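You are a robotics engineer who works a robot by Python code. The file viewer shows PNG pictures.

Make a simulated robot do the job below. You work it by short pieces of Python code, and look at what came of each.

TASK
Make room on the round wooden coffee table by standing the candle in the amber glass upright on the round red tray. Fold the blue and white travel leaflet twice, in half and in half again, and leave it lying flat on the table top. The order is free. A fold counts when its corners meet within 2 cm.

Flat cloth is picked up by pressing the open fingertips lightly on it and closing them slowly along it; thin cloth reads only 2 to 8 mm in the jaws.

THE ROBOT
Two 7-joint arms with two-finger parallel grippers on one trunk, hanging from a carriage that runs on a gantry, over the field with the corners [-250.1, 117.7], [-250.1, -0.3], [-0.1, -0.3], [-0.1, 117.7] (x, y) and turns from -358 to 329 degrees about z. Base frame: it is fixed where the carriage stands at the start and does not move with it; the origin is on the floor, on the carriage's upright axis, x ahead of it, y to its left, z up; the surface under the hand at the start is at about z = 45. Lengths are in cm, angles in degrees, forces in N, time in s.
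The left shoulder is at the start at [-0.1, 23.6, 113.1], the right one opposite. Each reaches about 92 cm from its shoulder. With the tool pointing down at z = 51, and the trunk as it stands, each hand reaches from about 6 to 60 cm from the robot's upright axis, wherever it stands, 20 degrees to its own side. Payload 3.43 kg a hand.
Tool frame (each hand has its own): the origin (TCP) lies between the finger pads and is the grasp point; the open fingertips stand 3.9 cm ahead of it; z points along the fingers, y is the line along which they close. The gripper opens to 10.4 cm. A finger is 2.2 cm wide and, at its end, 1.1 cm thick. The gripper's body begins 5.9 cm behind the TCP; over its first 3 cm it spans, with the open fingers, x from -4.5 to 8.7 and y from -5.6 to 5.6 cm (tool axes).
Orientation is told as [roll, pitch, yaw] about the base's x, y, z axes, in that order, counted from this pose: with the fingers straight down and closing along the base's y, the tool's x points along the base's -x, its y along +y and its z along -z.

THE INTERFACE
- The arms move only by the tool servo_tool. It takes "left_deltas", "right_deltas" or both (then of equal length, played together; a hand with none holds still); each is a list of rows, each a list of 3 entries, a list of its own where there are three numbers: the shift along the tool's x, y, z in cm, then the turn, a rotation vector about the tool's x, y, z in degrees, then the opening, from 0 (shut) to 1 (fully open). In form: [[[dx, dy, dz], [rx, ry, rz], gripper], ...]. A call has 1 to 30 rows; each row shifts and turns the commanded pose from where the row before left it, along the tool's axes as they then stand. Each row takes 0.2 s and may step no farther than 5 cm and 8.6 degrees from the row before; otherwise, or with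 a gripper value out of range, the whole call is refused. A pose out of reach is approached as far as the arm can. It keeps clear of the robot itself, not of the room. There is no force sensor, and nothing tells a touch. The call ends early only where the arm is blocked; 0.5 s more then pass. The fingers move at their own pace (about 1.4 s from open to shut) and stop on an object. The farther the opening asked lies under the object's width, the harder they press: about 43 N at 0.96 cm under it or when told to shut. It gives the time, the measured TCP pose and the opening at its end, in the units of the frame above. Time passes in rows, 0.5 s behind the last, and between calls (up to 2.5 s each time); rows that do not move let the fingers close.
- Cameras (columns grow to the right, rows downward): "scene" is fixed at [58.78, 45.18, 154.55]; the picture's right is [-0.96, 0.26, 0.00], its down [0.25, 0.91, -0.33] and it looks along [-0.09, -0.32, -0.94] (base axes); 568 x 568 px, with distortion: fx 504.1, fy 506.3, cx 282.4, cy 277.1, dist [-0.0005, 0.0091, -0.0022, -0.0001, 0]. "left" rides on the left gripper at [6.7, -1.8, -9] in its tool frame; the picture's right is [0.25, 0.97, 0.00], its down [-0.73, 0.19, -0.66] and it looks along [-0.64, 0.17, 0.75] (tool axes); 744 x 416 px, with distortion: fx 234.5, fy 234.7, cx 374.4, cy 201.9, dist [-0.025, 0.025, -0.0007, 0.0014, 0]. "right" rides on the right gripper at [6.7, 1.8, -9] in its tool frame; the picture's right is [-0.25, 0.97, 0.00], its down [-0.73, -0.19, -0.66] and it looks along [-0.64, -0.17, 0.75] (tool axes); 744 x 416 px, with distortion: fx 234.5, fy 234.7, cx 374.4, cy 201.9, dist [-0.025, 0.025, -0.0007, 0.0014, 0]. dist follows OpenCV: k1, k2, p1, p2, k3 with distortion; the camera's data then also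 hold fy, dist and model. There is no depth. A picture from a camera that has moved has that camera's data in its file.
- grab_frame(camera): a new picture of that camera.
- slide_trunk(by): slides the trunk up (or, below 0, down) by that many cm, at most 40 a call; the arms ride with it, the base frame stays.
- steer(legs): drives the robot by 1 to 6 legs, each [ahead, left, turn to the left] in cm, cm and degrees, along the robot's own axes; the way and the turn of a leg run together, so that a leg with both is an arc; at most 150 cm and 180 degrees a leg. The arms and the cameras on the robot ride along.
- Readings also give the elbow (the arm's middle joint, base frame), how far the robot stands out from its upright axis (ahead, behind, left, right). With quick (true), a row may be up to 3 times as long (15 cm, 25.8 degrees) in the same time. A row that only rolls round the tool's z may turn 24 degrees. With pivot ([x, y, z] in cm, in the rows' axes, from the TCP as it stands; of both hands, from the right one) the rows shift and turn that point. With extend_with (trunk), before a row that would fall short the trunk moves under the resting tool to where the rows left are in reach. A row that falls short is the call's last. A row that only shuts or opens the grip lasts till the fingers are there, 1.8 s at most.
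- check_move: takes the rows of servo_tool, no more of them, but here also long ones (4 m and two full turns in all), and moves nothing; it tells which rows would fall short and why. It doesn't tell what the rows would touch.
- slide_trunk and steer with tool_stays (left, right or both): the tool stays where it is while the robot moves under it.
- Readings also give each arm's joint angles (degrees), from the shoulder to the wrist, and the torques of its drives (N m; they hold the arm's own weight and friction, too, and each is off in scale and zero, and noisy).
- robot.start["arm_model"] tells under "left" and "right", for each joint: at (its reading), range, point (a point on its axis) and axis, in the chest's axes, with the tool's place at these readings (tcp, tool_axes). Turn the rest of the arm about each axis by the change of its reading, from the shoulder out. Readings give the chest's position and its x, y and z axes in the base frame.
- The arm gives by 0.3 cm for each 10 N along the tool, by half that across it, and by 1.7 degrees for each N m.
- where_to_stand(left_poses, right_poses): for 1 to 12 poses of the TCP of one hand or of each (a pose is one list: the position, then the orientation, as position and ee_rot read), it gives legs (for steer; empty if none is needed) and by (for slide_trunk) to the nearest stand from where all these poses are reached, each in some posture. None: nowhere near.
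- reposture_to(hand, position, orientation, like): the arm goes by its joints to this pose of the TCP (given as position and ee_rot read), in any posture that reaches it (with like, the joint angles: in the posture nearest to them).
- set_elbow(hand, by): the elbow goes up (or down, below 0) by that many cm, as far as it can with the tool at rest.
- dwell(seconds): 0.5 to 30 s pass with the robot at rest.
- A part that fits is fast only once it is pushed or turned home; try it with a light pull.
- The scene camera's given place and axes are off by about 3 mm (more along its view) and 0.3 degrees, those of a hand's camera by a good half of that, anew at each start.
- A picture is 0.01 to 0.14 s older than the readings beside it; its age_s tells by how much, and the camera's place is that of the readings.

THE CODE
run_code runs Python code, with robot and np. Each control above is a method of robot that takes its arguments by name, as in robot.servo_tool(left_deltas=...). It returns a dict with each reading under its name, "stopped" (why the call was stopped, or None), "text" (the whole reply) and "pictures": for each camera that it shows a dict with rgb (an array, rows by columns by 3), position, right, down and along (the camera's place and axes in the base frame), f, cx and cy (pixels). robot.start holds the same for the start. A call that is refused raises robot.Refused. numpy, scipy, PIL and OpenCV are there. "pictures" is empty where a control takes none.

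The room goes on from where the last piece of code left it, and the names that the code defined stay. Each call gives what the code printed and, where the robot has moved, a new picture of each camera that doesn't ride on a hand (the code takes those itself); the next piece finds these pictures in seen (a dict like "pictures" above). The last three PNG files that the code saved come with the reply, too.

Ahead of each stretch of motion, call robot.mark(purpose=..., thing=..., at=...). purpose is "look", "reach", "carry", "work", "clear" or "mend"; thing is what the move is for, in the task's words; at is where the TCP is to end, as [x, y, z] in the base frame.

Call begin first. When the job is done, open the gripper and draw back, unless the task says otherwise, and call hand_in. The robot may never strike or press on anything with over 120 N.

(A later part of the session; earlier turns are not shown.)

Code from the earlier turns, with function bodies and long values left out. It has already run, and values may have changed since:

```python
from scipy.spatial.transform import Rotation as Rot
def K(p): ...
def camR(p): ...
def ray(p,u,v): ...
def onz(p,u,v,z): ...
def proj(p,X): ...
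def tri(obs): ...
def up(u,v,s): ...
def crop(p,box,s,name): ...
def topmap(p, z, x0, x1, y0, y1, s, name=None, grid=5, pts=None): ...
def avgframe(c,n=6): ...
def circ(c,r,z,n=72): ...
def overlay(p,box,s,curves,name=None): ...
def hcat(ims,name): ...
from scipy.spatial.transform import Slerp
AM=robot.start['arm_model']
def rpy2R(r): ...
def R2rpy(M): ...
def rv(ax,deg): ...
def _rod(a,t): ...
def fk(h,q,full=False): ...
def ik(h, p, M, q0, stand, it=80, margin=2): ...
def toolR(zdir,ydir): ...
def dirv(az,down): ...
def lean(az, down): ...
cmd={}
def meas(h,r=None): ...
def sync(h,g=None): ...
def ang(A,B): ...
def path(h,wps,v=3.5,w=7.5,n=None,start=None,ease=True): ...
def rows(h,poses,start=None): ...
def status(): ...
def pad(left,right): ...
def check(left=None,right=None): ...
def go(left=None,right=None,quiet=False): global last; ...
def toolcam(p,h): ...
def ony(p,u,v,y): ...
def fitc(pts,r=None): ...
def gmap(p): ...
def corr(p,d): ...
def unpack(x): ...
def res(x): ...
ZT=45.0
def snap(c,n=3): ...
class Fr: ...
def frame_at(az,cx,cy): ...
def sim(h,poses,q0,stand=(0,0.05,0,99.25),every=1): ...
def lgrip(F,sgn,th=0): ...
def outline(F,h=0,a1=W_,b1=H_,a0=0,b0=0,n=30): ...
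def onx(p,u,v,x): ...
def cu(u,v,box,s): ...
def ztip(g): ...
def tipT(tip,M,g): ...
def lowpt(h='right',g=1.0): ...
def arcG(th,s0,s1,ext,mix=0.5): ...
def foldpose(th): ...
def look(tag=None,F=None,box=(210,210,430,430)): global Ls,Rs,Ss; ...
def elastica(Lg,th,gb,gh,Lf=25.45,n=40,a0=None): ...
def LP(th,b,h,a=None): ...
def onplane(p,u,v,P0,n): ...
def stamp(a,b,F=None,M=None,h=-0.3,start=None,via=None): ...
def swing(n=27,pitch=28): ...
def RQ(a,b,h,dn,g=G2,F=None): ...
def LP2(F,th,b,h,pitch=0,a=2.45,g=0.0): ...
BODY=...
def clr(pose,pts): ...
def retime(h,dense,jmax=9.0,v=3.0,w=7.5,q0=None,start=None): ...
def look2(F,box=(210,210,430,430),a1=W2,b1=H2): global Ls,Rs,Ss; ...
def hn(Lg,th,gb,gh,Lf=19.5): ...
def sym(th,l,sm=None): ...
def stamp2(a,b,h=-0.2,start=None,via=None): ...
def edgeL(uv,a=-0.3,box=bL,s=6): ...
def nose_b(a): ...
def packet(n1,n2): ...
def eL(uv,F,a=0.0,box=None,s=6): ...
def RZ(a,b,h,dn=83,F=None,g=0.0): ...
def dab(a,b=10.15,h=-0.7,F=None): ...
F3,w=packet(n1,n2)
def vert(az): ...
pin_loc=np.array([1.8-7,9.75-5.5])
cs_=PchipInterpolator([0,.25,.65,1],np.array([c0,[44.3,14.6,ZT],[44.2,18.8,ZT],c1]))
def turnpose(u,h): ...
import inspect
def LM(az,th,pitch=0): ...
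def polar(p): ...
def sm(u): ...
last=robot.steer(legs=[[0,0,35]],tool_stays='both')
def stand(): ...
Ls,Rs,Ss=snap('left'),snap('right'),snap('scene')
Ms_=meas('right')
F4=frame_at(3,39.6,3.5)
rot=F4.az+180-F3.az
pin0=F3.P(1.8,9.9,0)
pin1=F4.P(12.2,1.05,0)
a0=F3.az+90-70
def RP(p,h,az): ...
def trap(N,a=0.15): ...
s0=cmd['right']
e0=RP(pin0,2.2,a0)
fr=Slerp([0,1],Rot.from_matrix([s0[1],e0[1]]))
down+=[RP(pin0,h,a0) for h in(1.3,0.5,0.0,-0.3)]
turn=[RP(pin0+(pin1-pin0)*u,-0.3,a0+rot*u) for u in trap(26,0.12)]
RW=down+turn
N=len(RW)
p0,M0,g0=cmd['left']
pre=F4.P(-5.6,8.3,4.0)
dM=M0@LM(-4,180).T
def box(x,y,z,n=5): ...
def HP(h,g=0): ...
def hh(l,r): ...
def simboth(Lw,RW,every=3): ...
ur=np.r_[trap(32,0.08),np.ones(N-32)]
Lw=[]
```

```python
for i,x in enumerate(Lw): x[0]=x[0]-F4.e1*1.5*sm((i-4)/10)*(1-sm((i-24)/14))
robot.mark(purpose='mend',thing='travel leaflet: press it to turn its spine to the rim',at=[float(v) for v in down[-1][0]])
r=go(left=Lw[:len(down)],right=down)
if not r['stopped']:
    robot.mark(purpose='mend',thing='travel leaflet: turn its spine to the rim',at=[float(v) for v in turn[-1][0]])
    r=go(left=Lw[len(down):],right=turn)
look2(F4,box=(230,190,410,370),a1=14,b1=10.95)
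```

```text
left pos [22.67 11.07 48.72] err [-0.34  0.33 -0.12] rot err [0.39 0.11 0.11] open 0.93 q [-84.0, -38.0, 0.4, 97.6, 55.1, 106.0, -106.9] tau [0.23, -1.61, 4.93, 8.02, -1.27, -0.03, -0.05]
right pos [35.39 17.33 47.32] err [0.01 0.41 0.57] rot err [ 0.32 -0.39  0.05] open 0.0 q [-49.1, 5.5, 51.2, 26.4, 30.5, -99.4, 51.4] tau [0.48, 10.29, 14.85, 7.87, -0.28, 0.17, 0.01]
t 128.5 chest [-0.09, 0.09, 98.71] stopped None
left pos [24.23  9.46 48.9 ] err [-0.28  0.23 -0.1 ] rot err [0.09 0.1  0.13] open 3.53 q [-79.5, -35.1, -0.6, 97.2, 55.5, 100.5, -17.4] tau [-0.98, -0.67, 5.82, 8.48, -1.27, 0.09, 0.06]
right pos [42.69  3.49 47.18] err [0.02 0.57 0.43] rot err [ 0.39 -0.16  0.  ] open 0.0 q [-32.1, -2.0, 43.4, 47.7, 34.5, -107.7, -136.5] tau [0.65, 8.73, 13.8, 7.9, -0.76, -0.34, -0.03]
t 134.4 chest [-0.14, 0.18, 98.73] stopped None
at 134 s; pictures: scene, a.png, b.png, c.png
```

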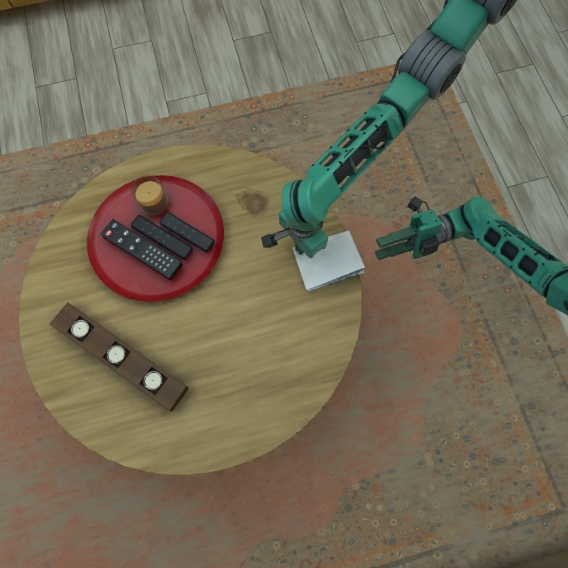

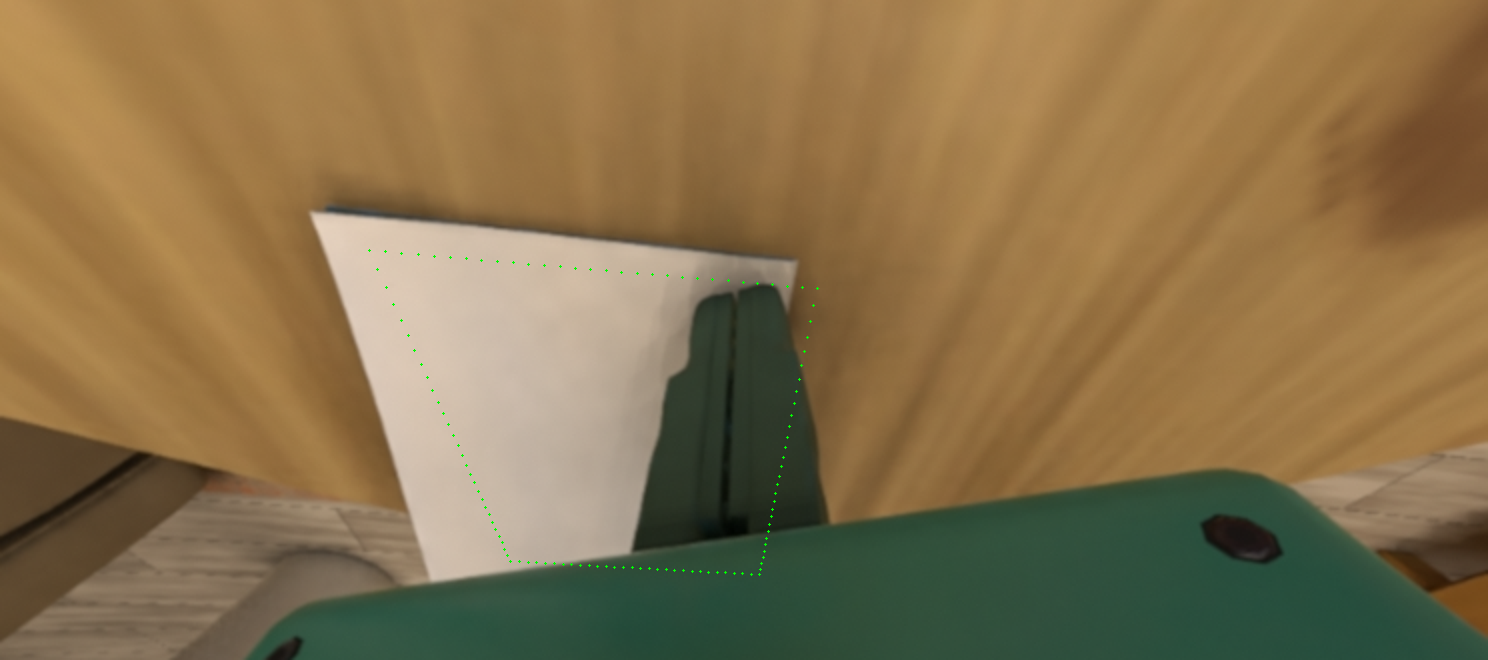

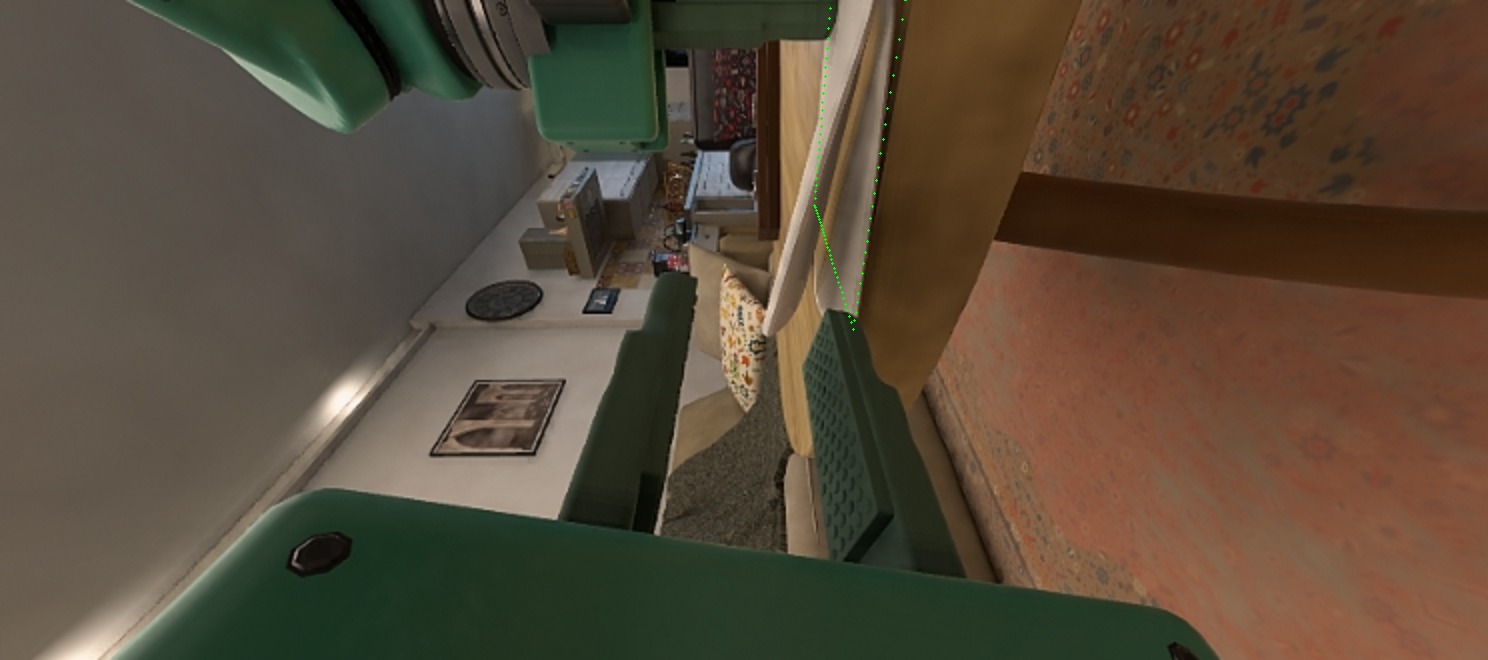

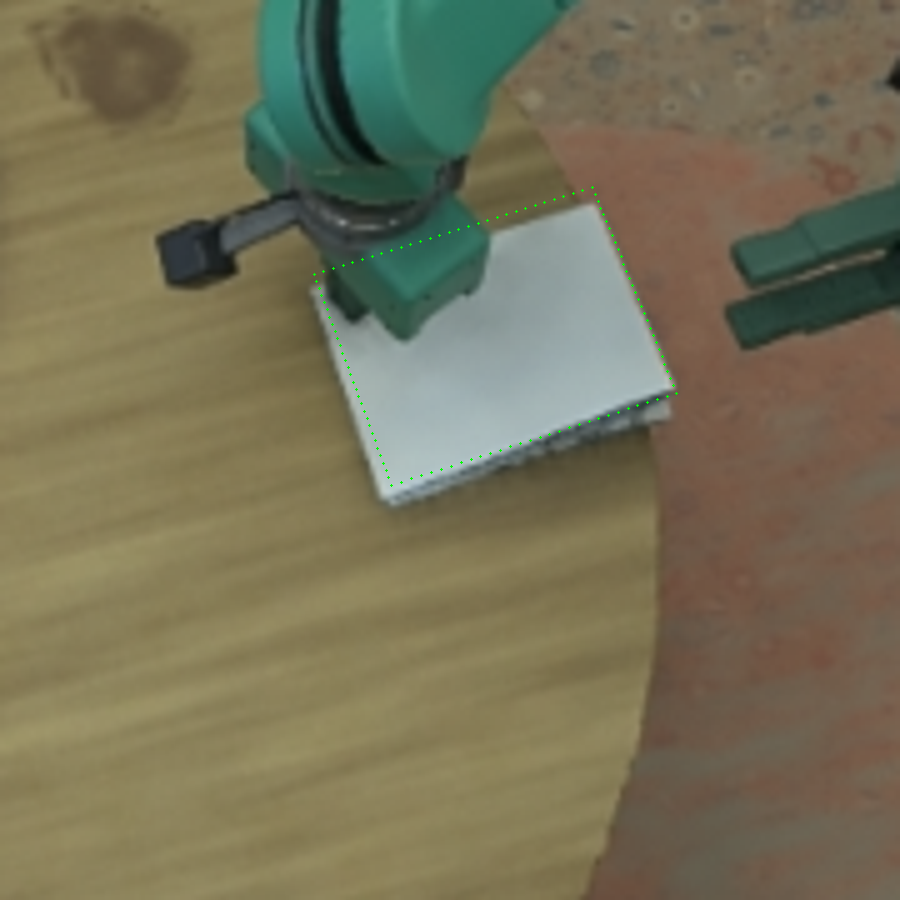

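```python
bx=(230,190,410,370)
for uv,h in [((597,203),0.2),((311,286),0.2),((668,415),0.3),((388,505),0.2)]:
    print(uv,F4.loc(onz(Ss,*cu(*uv,bx,5),ZT+h)))
print('R apex corner',F4.loc(onz(Rs,*up(797,261,2),ZT+0.2)))
bL2=(360,0,470,190); overlay(Ls,bL2,7,[],'a.png')
```

```text
(597, 203) [0.07 0.86 0.2 ]
(311, 286) [14.31  0.54  0.2 ]
(668, 415) [ 0.8  11.87  0.3 ]
(388, 505) [14.45 11.81  0.2 ]
R apex corner [14.67  0.61  0.2 ]
at 134 s; pictures: a.png
```

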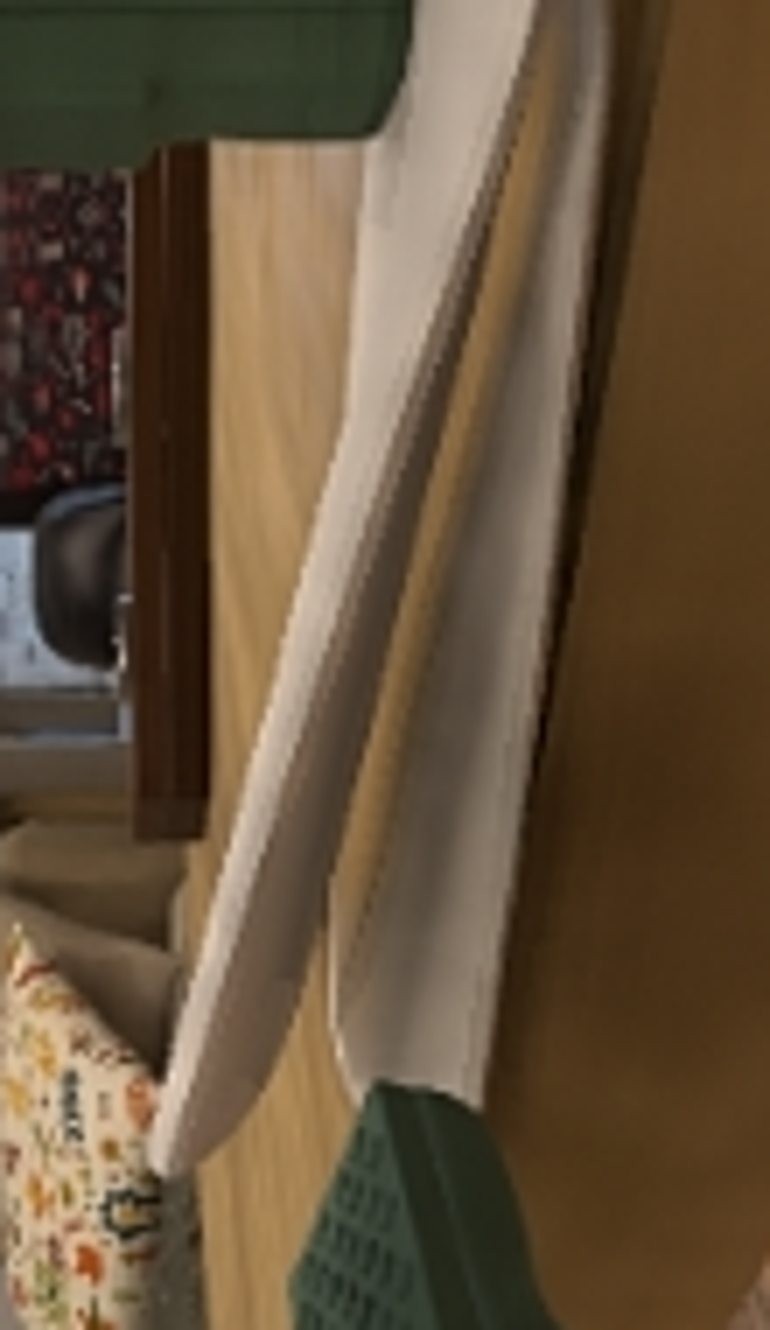

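```python
F5=Fr(F4.P(0.25,0.85,0)[:2],1.8)
print('flap spine')
for uv in [(535,5),(490,150),(440,300),(385,480),(320,680),(250,900),(200,1060),(160,1175)]: print(uv,eL(uv,F5,0.1,bL2,7))
print('bottom spine')
for uv in [(612,5),(603,200),(570,500),(530,800),(487,1090)]: print(uv,eL(uv,F5,0.1,bL2,7))
print('free-edge profile of flap underside / bottom bulge')
for uv in [(215,1140),(270,1080),(310,990),(325,900),(360,1095),(335,1040),(330,900)]:
    print(uv,F5.loc(onplane(Ls,*cu(*uv,bL2,7),F5.P(0,10.7),F5.e2)))
print('flap corner tri',[F5.loc(x) if i==0 else x for i,x in enumerate(tri([(Ls,*cu(160,1175,bL2,7)),(Ss,*cu(676,386,bx,5))]))])
p,M=meas('left'); print('left tcp',F5.loc(p),'cmd',F5.loc(cmd['left'][0])); print('right',F5.loc(meas('right')[0]))
```

```text
flap spine
(535, 5) [0.1  0.69 0.92]
(490, 150) [0.1  1.5  1.11]
(440, 300) [0.1  2.44 1.37]
(385, 480) [0.1  3.71 1.67]
(320, 680) [0.1  5.33 2.09]
(250, 900) [0.1  7.45 2.63]
(200, 1060) [0.1  9.25 3.07]
(160, 1175) [ 0.1  10.72  3.48]
bottom spine
(612, 5) [0.1  0.7  0.36]
(603, 200) [0.1  1.82 0.2 ]
(570, 500) [0.1  3.88 0.08]
(530, 800) [ 0.1   6.46 -0.01]
(487, 1090) [ 0.1   9.65 -0.06]
free-edge profile of flap underside / bottom bulge
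(215, 1140) [ 0.78 10.7   2.83]
(270, 1080) [ 2.1  10.7   2.09]
(310, 990) [ 4.37 10.7   1.39]
(325, 900) [ 7.07 10.7   0.93]
(360, 1095) [ 1.74 10.7   1.04]
(335, 1040) [ 3.06 10.7   1.2 ]
(330, 900) [ 7.06 10.7   0.86]
flap corner tri [array([ 0.31, 10.8 ,  3.48]), [0.05, 0.05]]
left tcp [-6.28  7.57  3.9 ] cmd [-6.    7.33  4.  ]
right [11.99  1.02  2.18]
at 134 s; pictures: none, as the robot has not moved
```

```python
offL=meas('left')[0]-cmd['left'][0]
def LPad(a,d,h,th,g,gc=None,F=None):
    """inner pad centre at (d,h), TCP at a"""
    F=F or F5; M=LM(F.az,th); return [F.P(a,d,h)-5.2*g*M[:,1]-offL,M,g if gc is None else gc]
w1=[LPad(-3.2,8.4,2.15,15,.34),LPad(-1.2,8.4,2.2,15,.34),LPad(1.5,7.9,2.8,19,.34),LPad(4.55,6.3,3.0,25,.34)]
ins=path('left',w1,v=1.3)
simboth(ins,None,2); print([clr(x,BODY) for x in ins[-3:]])
robot.mark(purpose='mend',thing='travel leaflet: take hold of the springing top flap',at=[float(v) for v in ins[-1][0]])
r=go(left=ins)
look2(F5,box=(230,190,410,370),a1=14,b1=10.95)
```

```text
0 [24.8  9.3 49. ] [-77. -35.  -1.  97.  56.  97. -16.] dq 3.0 | [42.7  2.9 46.8] [ -32.   -3.   43.   48.   34. -108. -137.] dq 1.0 ik 0.02 ang 0.1 clr 11.6 hh 8.9
2 [26.8  9.6 49. ] [-70. -35.  -1.  97.  55.  88. -11.] dq 5.0 | [42.7  2.9 46.8] [ -32.   -3.   43.   48.   34. -108. -137.] dq 0.0 ik 0.01 ang 0.4 clr 9.7 hh 7.1
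4 [29.1  9.8 49. ] [-62. -34.  -1.  97.  55.  79.  -7.] dq 4.0 | [42.7  2.9 46.8] [ -32.   -3.   43.   48.   34. -108. -137.] dq 0.0 ik 0.01 ang 0.0 clr 7.4 hh 4.9
6 [31.3  9.5 49.4] [-56. -32.  -0.  96.  54.  72.  -7.] dq 3.0 | [42.7  2.9 46.8] [ -32.   -3.   43.   48.   34. -108. -137.] dq 0.0 ik 0.01 ang 1.6 clr 5.2 hh 2.7
8 [33.4  8.8 49.6] [-52. -30.   1.  95.  54.  68. -10.] dq 2.0 | [42.7  2.9 46.8] [ -32.   -3.   43.   48.   34. -108. -137.] dq 0.0 ik 0.01 ang 2.0 clr 3.1 hh 0.6
10 [35.2  7.7 49.7] [-50. -27.   1.  93.  55.  65. -13.] dq 1.0 | [42.7  2.9 46.8] [ -32.   -3.   43.   48.   34. -108. -137.] dq 0.0 ik 0.01 ang 1.4 clr 1.3 hh 0.6
11 [35.4  7.6 49.7] [-50. -27.   1.  92.  55.  65. -14.] dq 1.0 | [42.7  2.9 46.8] [ -32.   -3.   43.   48.   34. -108. -137.] dq 0.0 ik 0.01 ang 0.5 clr 1.1 hh 0.5
[2.0, 1.3, 1.1]
left pos [35.1   7.73 49.69] err [-0.3   0.17 -0.01] rot err [ 0.2   0.01 -0.  ] open 3.53 q [-50.5, -28.0, 1.6, 92.6, 54.8, 65.6, -13.9] tau [-0.79, 2.43, 8.5, 9.4, -1.01, 0.35, -0.04]
right pos [43.07  3.31 47.19] err [0.4  0.39 0.44] rot err [ 0.1 -0.5 -0.1] open 0.0 q [-32.1, -1.9, 43.3, 47.7, 34.2, -107.6, -136.6] tau [-0.94, 8.66, 14.24, 7.72, 0.2, -0.05, -0.02]
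t 138.0 chest [-0.07, 0.07, 98.7] stopped None
at 138 s; pictures: scene, a.png, b.png, c.png
```

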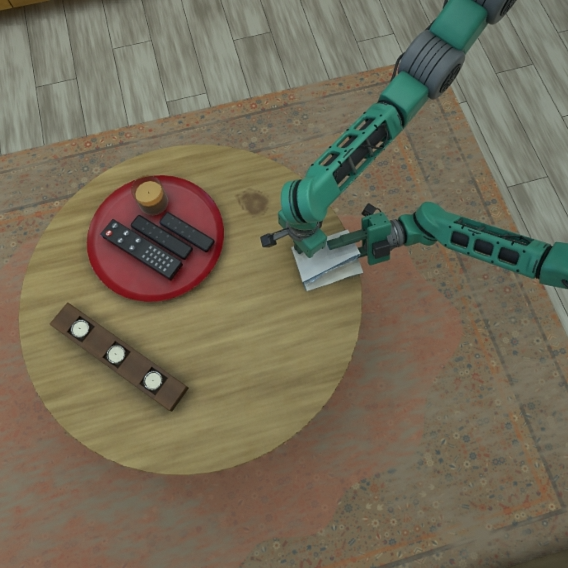

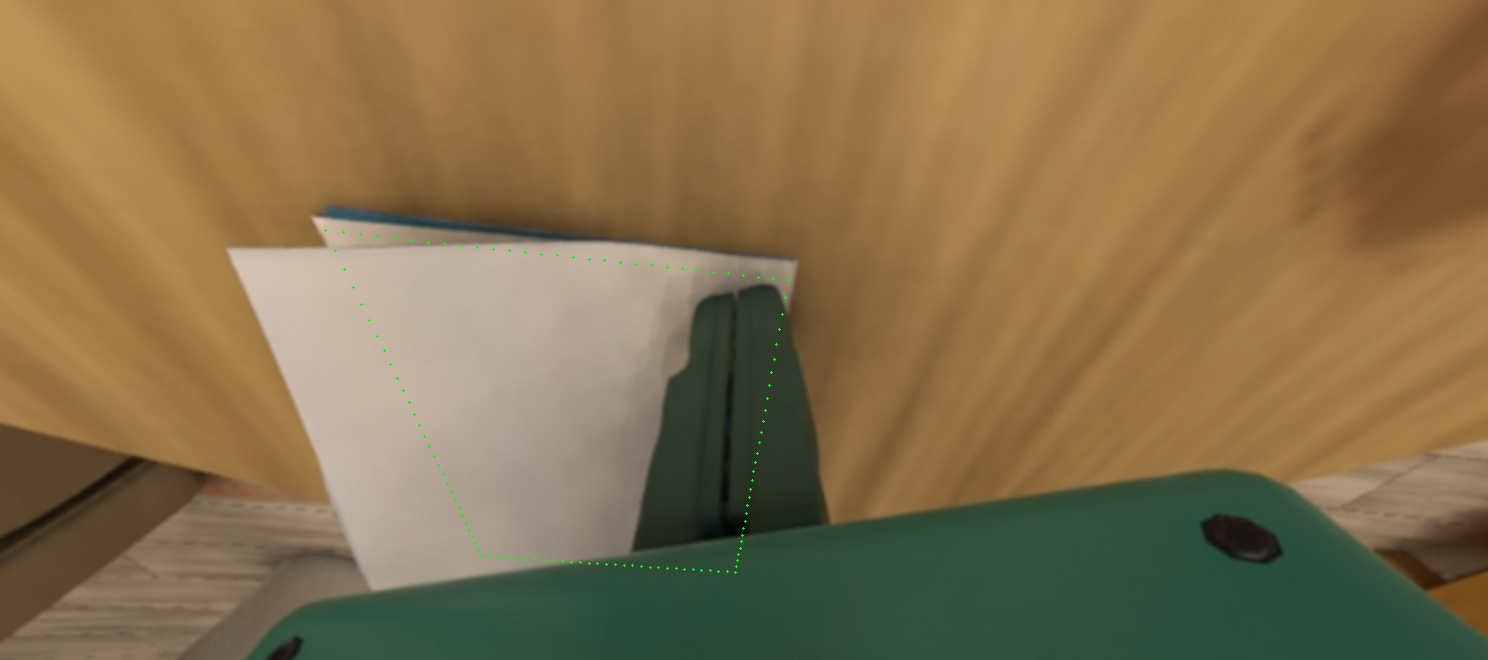

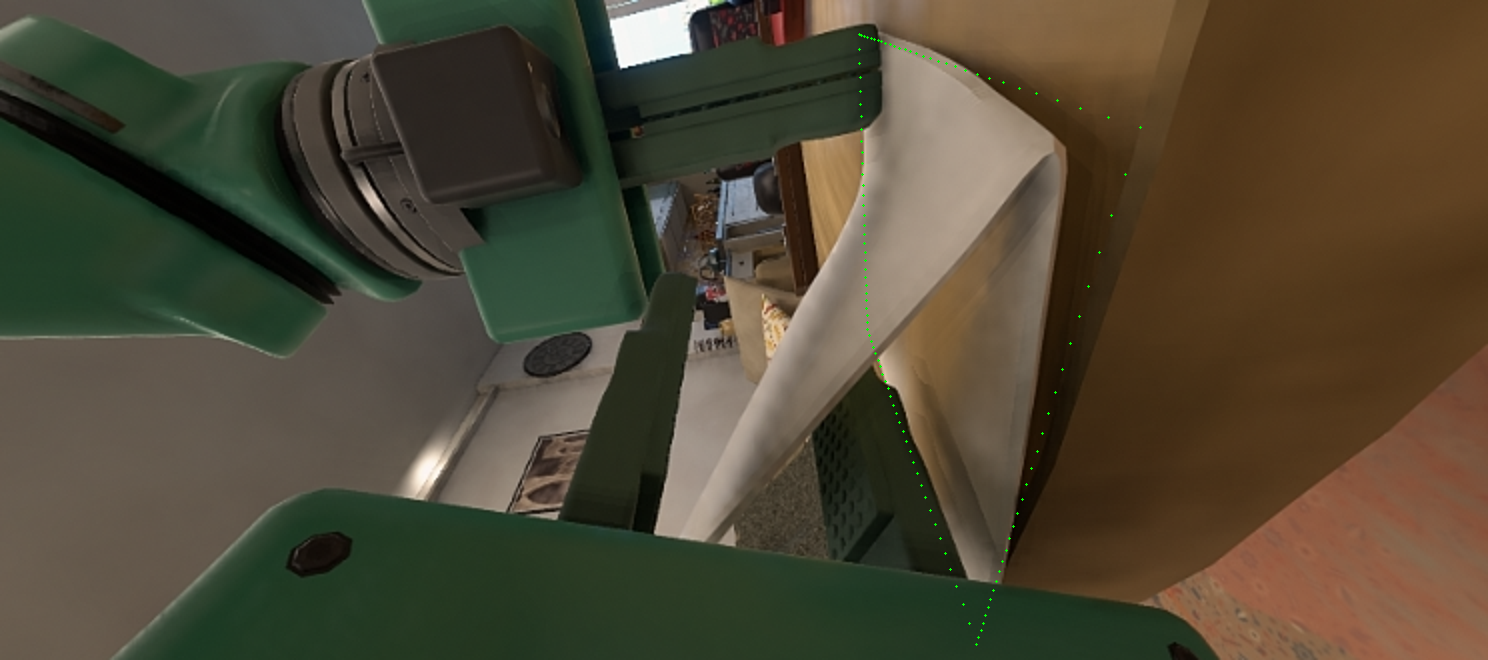

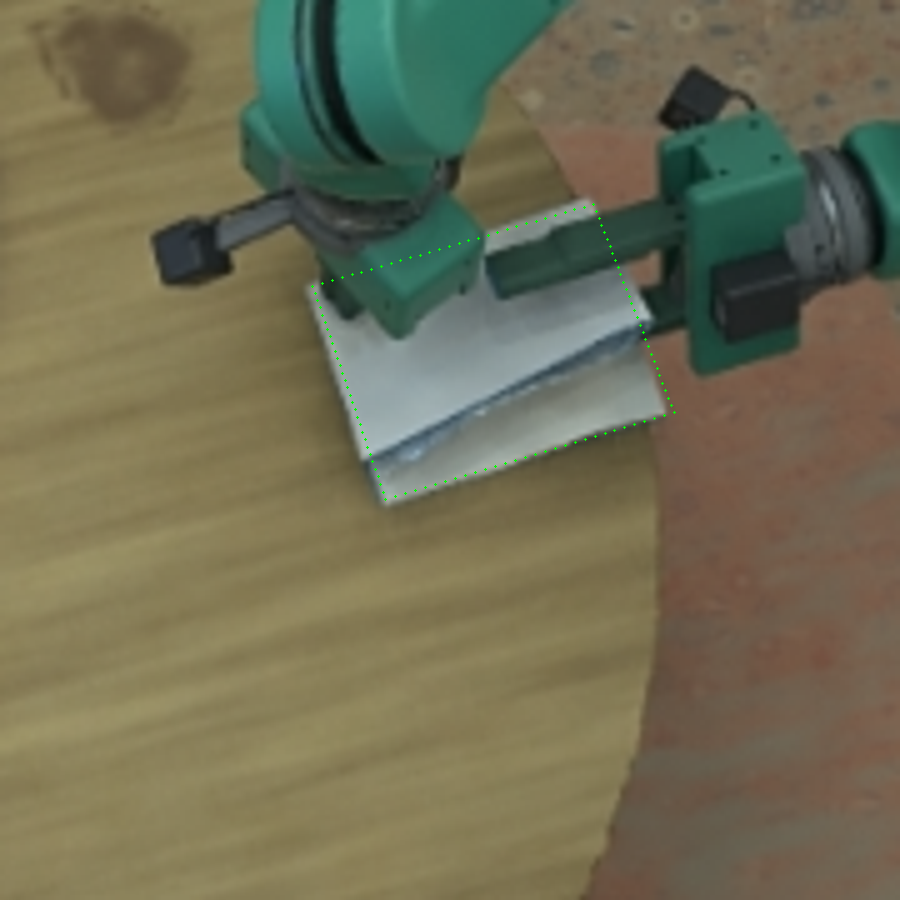

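```python
def eL2(uv,a,F=None): return (F or F5).loc(onplane(Ls,*up(*uv,2),(F or F5).P(a,0),(F or F5).e1))
print('apex spine end',eL2((1058,146),0.35),'spine',eL2((900,330),0.35),eL2((725,535),0.35))
print('R apex corner',F5.loc(onz(Rs,*up(797,261,2),ZT+0.2)),'scene',F5.loc(onz(Ss,*cu(590,199,bx,5),ZT+0.8)))
offL=meas('left')[0]-cmd['left'][0]
def LEdge(a,d,h,th,g,gc=None,F=None): return LPad(a,d+1.1*np.cos(np.radians(th)),h+1.1*np.sin(np.radians(th)),th,g,gc,F)
sl=[]
for u,g,gc in [(.08,.34,.29),(.25,.29,.24),(.47,.24,.19),(.69,.19,.15),(.87,.15,.15),(.97,.15,.15),(1,.15,.15)]:
    sl.append(LEdge(4.55,5.3+(2.55-5.3)*u,2.55+(1.7-2.55)*u,25+8*u,g,gc))
simboth(sl,None,1); print([clr(x,BODY) for x in sl])
```

```text
apex spine end [0.35 0.13 0.66] spine [0.35 1.94 2.1 ] [0.35 5.91 5.23]
R apex corner [14.51 -0.13  0.2 ] scene [ 0.23 -0.05  0.8 ]
0 [35.4  7.4 49.6] [-50. -27.   2.  92.  55.  65. -14.] dq 1.0 | [42.7  2.9 46.8] [ -32.   -3.   43.   48.   34. -108. -137.] dq 1.0 ik 0.01 ang 0.6 clr 1.1 hh 0.3
1 [35.4  7.  49.2] [-51. -26.   2.  91.  55.  66. -16.] dq 1.0 | [42.7  2.9 46.8] [ -32.   -3.   43.   48.   34. -108. -137.] dq 0.0 ik 0.01 ang 1.4 clr 1.1 hh 0.8
2 [35.4  6.4 48.8] [-52. -25.   1.  89.  55.  67. -18.] dq 2.0 | [42.7  2.9 46.8] [ -32.   -3.   43.   48.   34. -108. -137.] dq 0.0 ik 0.01 ang 1.8 clr 1.1 hh 1.6
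3 [35.5  5.9 48.4] [-53. -24.   1.  88.  55.  68. -20.] dq 2.0 | [42.7  2.9 46.8] [ -32.   -3.   43.   48.   34. -108. -137.] dq 0.0 ik 0.01 ang 1.8 clr 1.0 hh 2.2
4 [35.5  5.5 48.1] [-53. -23.   1.  87.  54.  69. -21.] dq 2.0 | [42.7  2.9 46.8] [ -32.   -3.   43.   48.   34. -108. -137.] dq 0.0 ik 0.01 ang 1.4 clr 1.0 hh 2.4
5 [35.5  5.2 48. ] [-54. -23.   1.  86.  55.  69. -22.] dq 1.0 | [42.7  2.9 46.8] [ -32.   -3.   43.   48.   34. -108. -137.] dq 0.0 ik 0.01 ang 0.8 clr 1.0 hh 2.4
6 [35.5  5.1 48. ] [-54. -23.   1.  86.  55.  69. -22.] dq 0.0 | [42.7  2.9 46.8] [ -32.   -3.   43.   48.   34. -108. -137.] dq 0.0 ik 0.01 ang 0.2 clr 1.0 hh 2.4
[1.1, 1.1, 1.1, 1.0, 1.0, 1.0, 1.0]
at 138 s; pictures: none, as the robot has not moved
```

```python
sl=[]
for u,uh,g,gc in [(.02,.25,.34,.29),(.15,.5,.29,.24),(.4,.7,.24,.19),(.65,.85,.19,.15),(.86,.95,.15,.15),(.97,1,.15,.15),(1,1,.15,.15)]:
    sl.append(LEdge(4.5,5.3+(2.6-5.3)*u,2.55+(1.7-2.55)*uh,25+8*u,g,gc))
print([hh(x,cmd['right']) for x in sl])
robot.mark(purpose='mend',thing='travel leaflet: take hold of the top flap next to the fold',at=[float(v) for v in sl[-1][0]])
r=go(left=sl)
look2(F5,box=(230,190,410,370),a1=14,b1=10.95)
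```

```text
[0.5, 0.9, 1.7, 2.3, 2.5, 2.4, 2.4]
left pos [35.03  5.33 47.79] err [-0.41  0.17 -0.18] rot err [0.19 0.26 0.06] open 1.6 q [-54.3, -23.4, 1.2, 86.7, 54.7, 70.1, -22.7] tau [-0.98, 3.42, 8.64, 9.14, -0.98, 0.28, 0.0]
right pos [43.07  3.31 47.19] err [0.4  0.39 0.44] rot err [ 0.1 -0.5 -0.1] open 0.0 q [-32.1, -1.9, 43.3, 47.7, 34.2, -107.6, -136.6] tau [-0.56, 8.58, 14.44, 7.73, 0.26, -0.08, -0.01]
t 139.6 chest [-0.07, 0.06, 98.7] stopped None
at 140 s; pictures: scene, a.png, b.png, c.png
```

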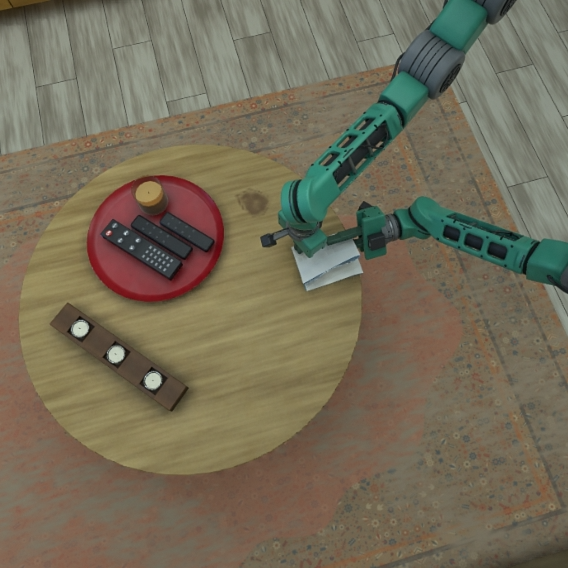

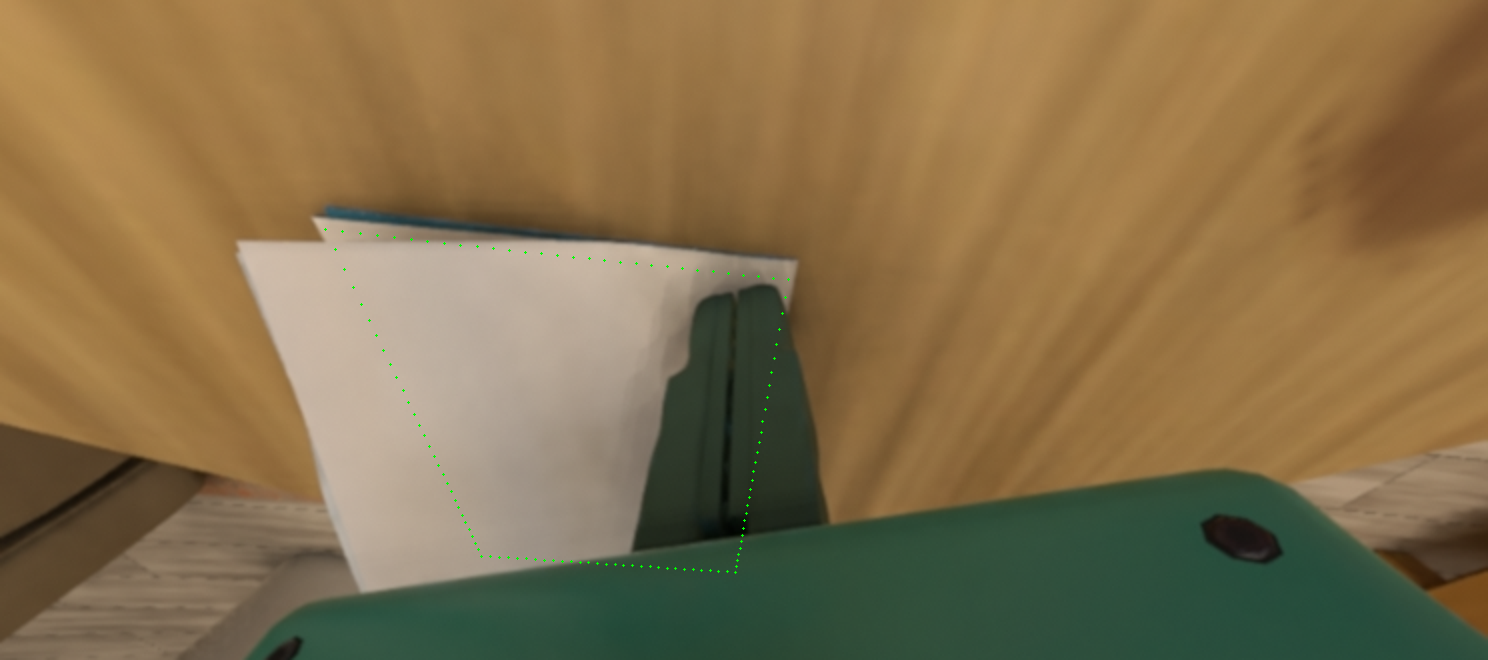

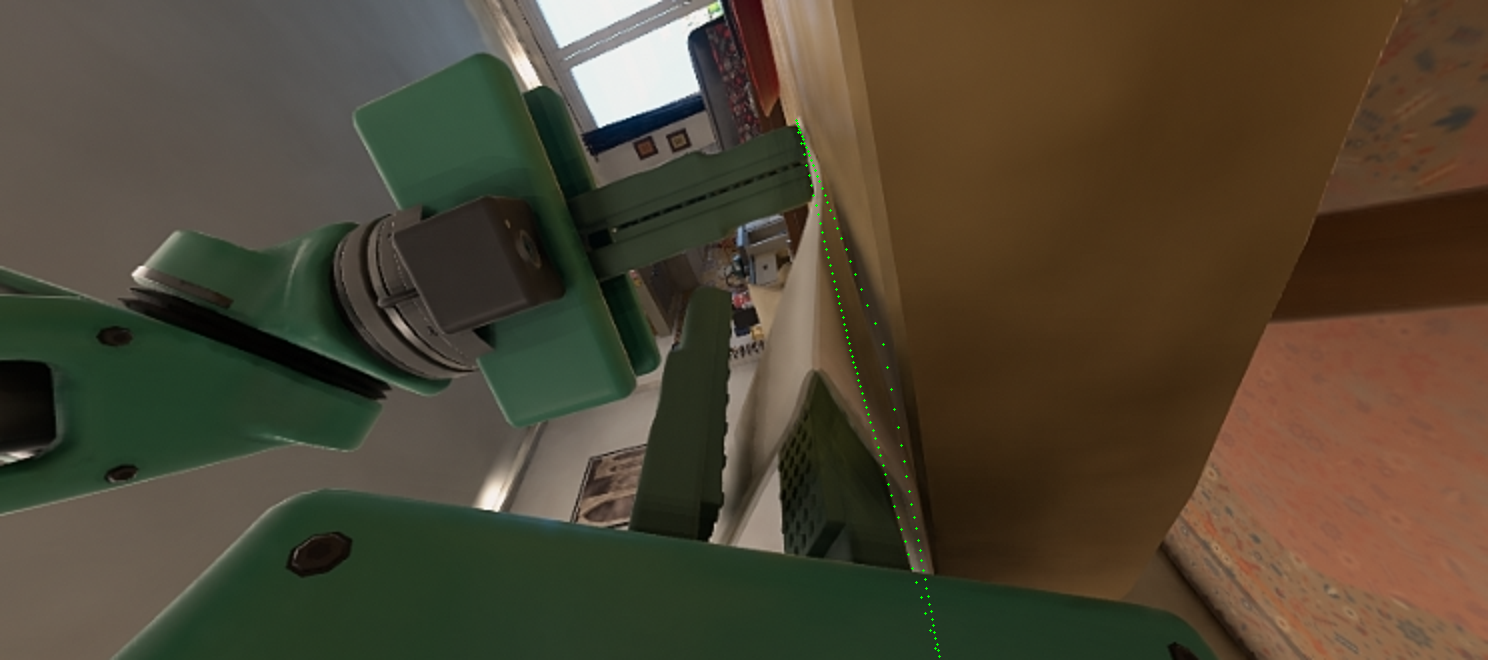

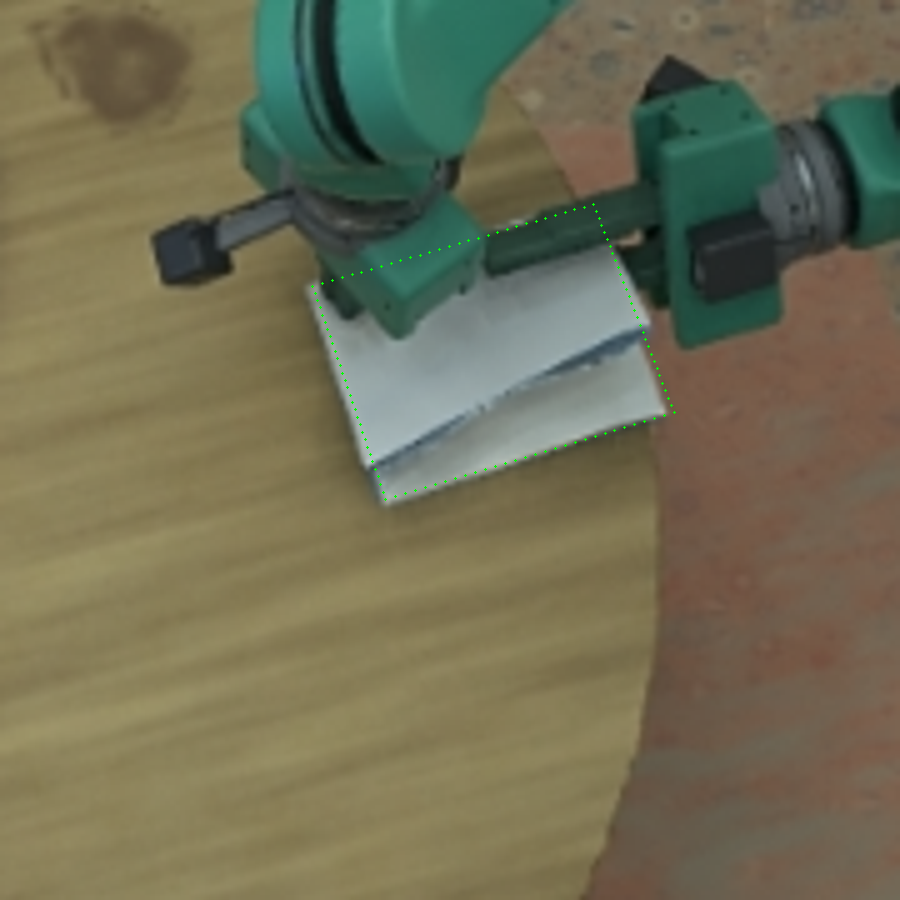

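```python
p,M=meas('left'); g=last['left_opening']/10.4
ap=eL2((818,369),0.35); print('apex',ap,'flap spine',eL2((780,445),.35),eL2((722,540),.35),'bottom spine',eL2((880,460),.35),eL2((925,565),.35))
edge=p+M@[1.1,5.2*g,0]; print('inner pad edge',F5.loc(edge),'tcp',F5.loc(p),'apex in tool',M.T@(F5.P(*ap)-p))
print('apex mid',eL2((816,290),3.0),eL2((816,230),7))
overlay(Ls,(330,50,490,300),5,[],'a.png')
```

```text
apex [0.35 0.39 1.07] flap spine [0.35 1.66 1.98] [0.35 3.87 3.81] bottom spine [0.35 2.53 0.53] [0.35 6.13 0.11]
inner pad edge [4.38 2.62 1.52] tcp [4.39 3.1  2.79] apex in tool [ 3.22 -0.02 -4.03]
apex mid [3.   0.65 0.86] [7.   1.18 0.54]
at 140 s; pictures: a.png
```

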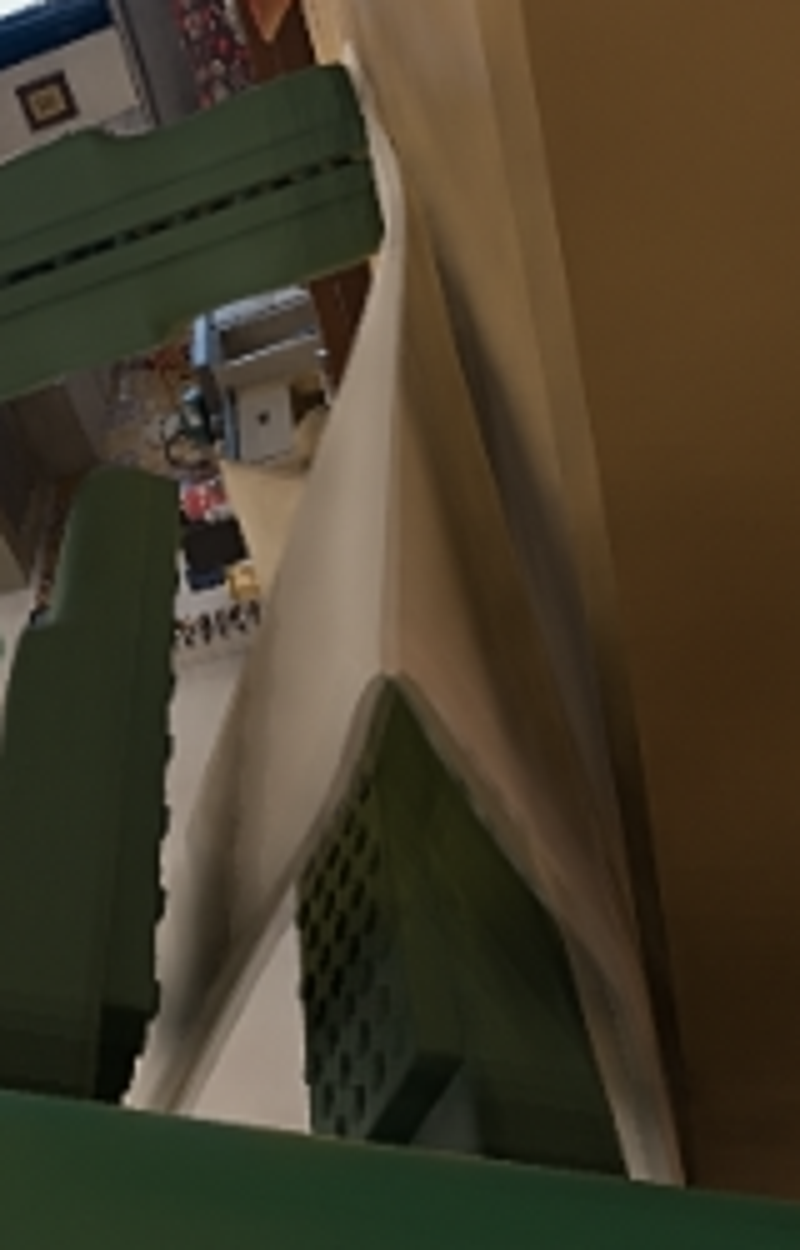

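```python
p,M,g=cmd['left']; p1=p-0.55*M[:,0]
robot.mark(purpose='mend',thing='travel leaflet: clamp the top flap next to the fold',at=[float(v) for v in p1])
r=go(left=[[p-0.3*M[:,0],M,g],[p1,M,g],[p1,M,0.06],[p1,M,0.0]])
Ls=snap('left'); overlay(Ls,(330,50,490,300),5,[],'a.png')
```

```text
left pos [35.14  5.86 48.27] err [-0.29  0.24  0.  ] rot err [0.19 0.26 0.16] open 0.15 q [-53.4, -24.3, 1.4, 87.8, 54.7, 69.1, -22.5] tau [-0.73, 3.41, 8.86, 9.55, -1.14, 0.31, 0.02]
right pos [43.07  3.31 47.2 ] err [0.4  0.39 0.45] rot err [ 0.1 -0.5 -0.1] open 0.0 q [-32.0, -2.0, 43.3, 47.7, 34.3, -107.6, -136.6] tau [0.27, 8.88, 13.84, 7.99, 0.1, -0.07, 0.06]
t 146.6 chest [-0.06, 0.06, 98.7] stopped None
at 147 s; pictures: scene, a.png
```

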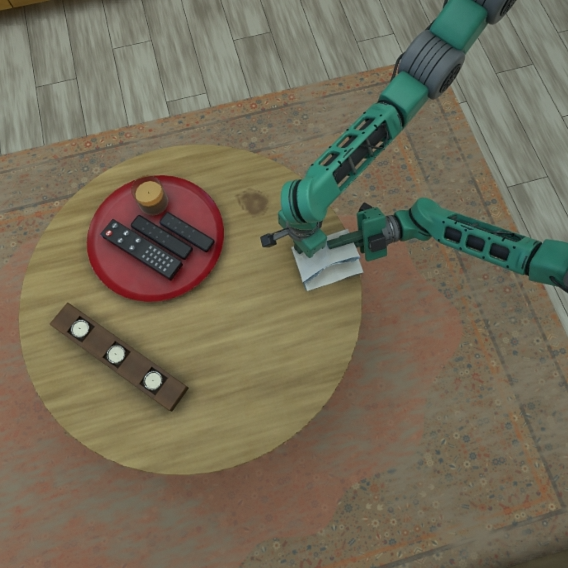

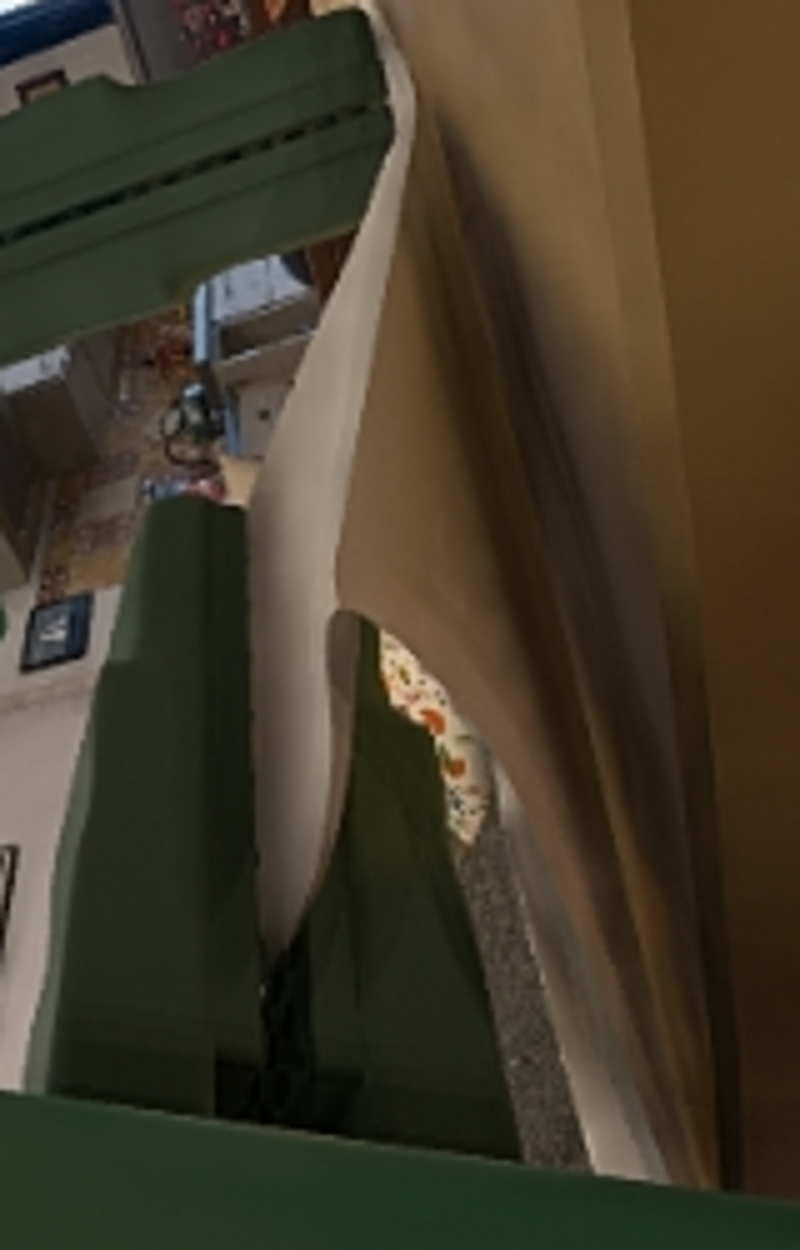

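```python
bL3=(330,50,490,300)
def inTool(uv,z,box=bL3,s=5):
    p,M=meas('left'); return M.T@(onplane(Ls,*cu(*uv,box,s),p+z*M[:,2],M[:,2])-p)
p,M=meas('left'); X=M.T@(onplane(Ls,*cu(280,955,bL3,5),p+1.1*M[:,0],M[:,0])-p); print('spine at pad edge',X); zs=X[2]
for uv in [(343,608),(345,750),(320,880),(430,665),(510,780),(590,950)]: print(uv,inTool(uv,zs))
print('apex F5',F5.loc(p+M@inTool((343,608),zs)),'edge',F5.loc(p+1.1*M[:,0]))
```

```text
spine at pad edge [ 1.1   0.29 -4.15]
(343, 608) [ 3.78 -0.17 -4.15]
(345, 750) [ 2.89  0.14 -4.15]
(320, 880) [ 1.85  0.32 -4.15]
(430, 665) [ 3.56  0.39 -4.15]
(510, 780) [ 2.91  1.12 -4.15]
(590, 950) [ 1.66  2.23 -4.15]
apex F5 [0.37 0.36 1.36] edge [4.51 2.71 2.67]
at 147 s; pictures: none, as the robot has not moved
```

```python
offL=meas('left')[0]-cmd['left'][0]+np.array([0,0,-0.05])
pR,MR,_=cmd['right']; lR=F5.loc(pR); print(lR)
Rup=path('right',[[F5.P(lR[0]+0.1,lR[1]-0.2,lR[2]+1.8),MR,0.0],[F5.P(14.5,-1.2,7),MR,0.0],[F5.P(18.8,-1.5,9.8),MR,0.0]],v=2.5)
wp=[LEdge(4.5,2.4,3.2,55,0),LEdge(4.5,1.9,3.7,90,0),LEdge(4.5,1.5,3.3,112,0),LEdge(4.5,1.3,2.5,118,0)]
roll=path('left',wp,v=1.5,w=7.5)
bend=path('left',[LEdge(4.5,.66,2.0,115,0),LEdge(4.5,.23,1.45,108,0),LEdge(4.5,0,0.98,98,0),LEdge(4.5,-0.07,0.72,88,0)],v=0.6,w=5,start=roll[-1])
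Lw=[cmd['left']]*4+roll
simboth(Lw+bend,Rup,2); print([clr(x,BODY) for x in Lw+bend]); print(len(Lw),len(bend))
```

```text
[11.94  0.45  1.75]
0 [35.4  5.6 48.3] [-53. -24.   1.  87.  55.  69. -22.] dq 1.0 | [42.7  2.9 47.6] [ -32.   -3.   45.   49.   35. -109. -136.] dq 2.0 ik 0.01 ang 0.0 clr 1.1 hh 3.7
2 [35.4  5.6 48.3] [-53. -24.   1.  87.  55.  69. -22.] dq 0.0 | [44.2  1.7 50.9] [ -30.   -3.   48.   49.   38. -115. -135.] dq 2.0 ik 0.0 ang 0.0 clr 1.1 hh 5.3
4 [35.4  5.6 48.3] [-53. -24.   2.  87.  55.  69. -24.] dq 1.0 | [47.1  1.2 53.4] [ -28.    2.   48.   46.   40. -118. -136.] dq 3.0 ik 0.0 ang 1.3 clr 1.1 hh 8.6
6 [35.4  5.3 48.8] [-54. -24.   2.  88.  55.  69. -35.] dq 7.0 | [49.6  1.2 54.8] [ -26.    8.   46.   42.   40. -118. -137.] dq 2.0 ik 0.02 ang 6.4 clr 1.1 hh 11.2
8 [35.4  4.9 49.2] [-54. -25.   3.  88.  56.  69. -50.] dq 7.0 | [49.6  1.2 54.8] [ -26.    8.   46.   42.   40. -118. -137.] dq 0.0 ik 0.02 ang 6.8 clr 1.2 hh 10.9
10 [35.4  4.5 49.6] [-55. -25.   4.  88.  56.  70. -65.] dq 7.0 | [49.6  1.2 54.8] [ -26.    8.   46.   42.   40. -118. -137.] dq 0.0 ik 0.02 ang 6.8 clr 1.2 hh 10.7
12 [35.5  4.  49.8] [-55. -25.   5.  88.  57.  70. -79.] dq 7.0 | [49.6  1.2 54.8] [ -26.    8.   46.   42.   40. -118. -137.] dq 0.0 ik 0.02 ang 6.8 clr 1.9 hh 10.6
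14 [35.5  3.6 49.8] [-56. -24.   5.  87.  57.  71. -93.] dq 7.0 | [49.6  1.2 54.8] [ -26.    8.   46.   42.   40. -118. -137.] dq 0.0 ik 0.02 ang 6.8 clr 2.0 hh 10.7
16 [35.5  3.1 49.3] [ -56.  -23.    6.   85.   57.   72. -106.] dq 6.0 | [49.6  1.2 54.8] [ -26.    8.   46.   42.   40. -118. -137.] dq 0.0 ik 0.02 ang 6.4 clr 1.7 hh 10.8
18 [35.5  2.8 48.5] [ -57.  -22.    5.   83.   56.   72. -111.] dq 1.0 | [49.6  1.2 54.8] [ -26.    8.   46.   42.   40. -118. -137.] dq 0.0 ik 0.02 ang 1.3 clr 1.6 hh 10.9
20 [35.5  2.2 48.1] [ -57.  -21.    5.   82.   56.   73. -108.] dq 2.0 | [49.6  1.2 54.8] [ -26.    8.   46.   42.   40. -118. -137.] dq 0.0 ik 0.02 ang 1.9 clr 1.8 hh 11.0
22 [35.5  1.9 47.5] [-58. -19.   4.  80.  55.  74. -99.] dq 5.0 | [49.6  1.2 54.8] [ -26.    8.   46.   42.   40. -118. -137.] dq 0.0 ik 0.02 ang 4.5 clr 1.7 hh 11.2
24 [35.5  1.8 47.1] [-58. -19.   4.  79.  55.  74. -90.] dq 5.0 | [49.6  1.2 54.8] [ -26.    8.   46.   42.   40. -118. -137.] dq 0.0 ik 0.02 ang 4.5 clr 1.2 hh 11.4
26 [35.5  1.9 46.9] [-58. -18.   3.  79.  55.  74. -81.] dq 4.0 | [49.6  1.2 54.8] [ -26.    8.   46.   42.   40. -118. -137.] dq 0.0 ik 0.02 ang 4.0 clr 1.1 hh 11.5
27 [35.5  2.  46.9] [-58. -18.   3.  79.  55.  74. -79.] dq 2.0 | [49.6  1.2 54.8] [ -26.    8.   46.   42.   40. -118. -137.] dq 0.0 ik 0.02 ang 1.5 clr 1.1 hh 11.5
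[1.1, 1.1, 1.1, 1.1, 1.1, 1.1, 1.1, 1.2, 1.2, 1.2, 1.2, 1.5, 1.9, 2.4, 2.0, 1.7, 1.7, 1.6, 1.6, 1.7, 1.8, 1.9, 1.7, 1.3, 1.2, 1.2, 1.1, 1.1]
19 9
at 147 s; pictures: none, as the robot has not moved
```

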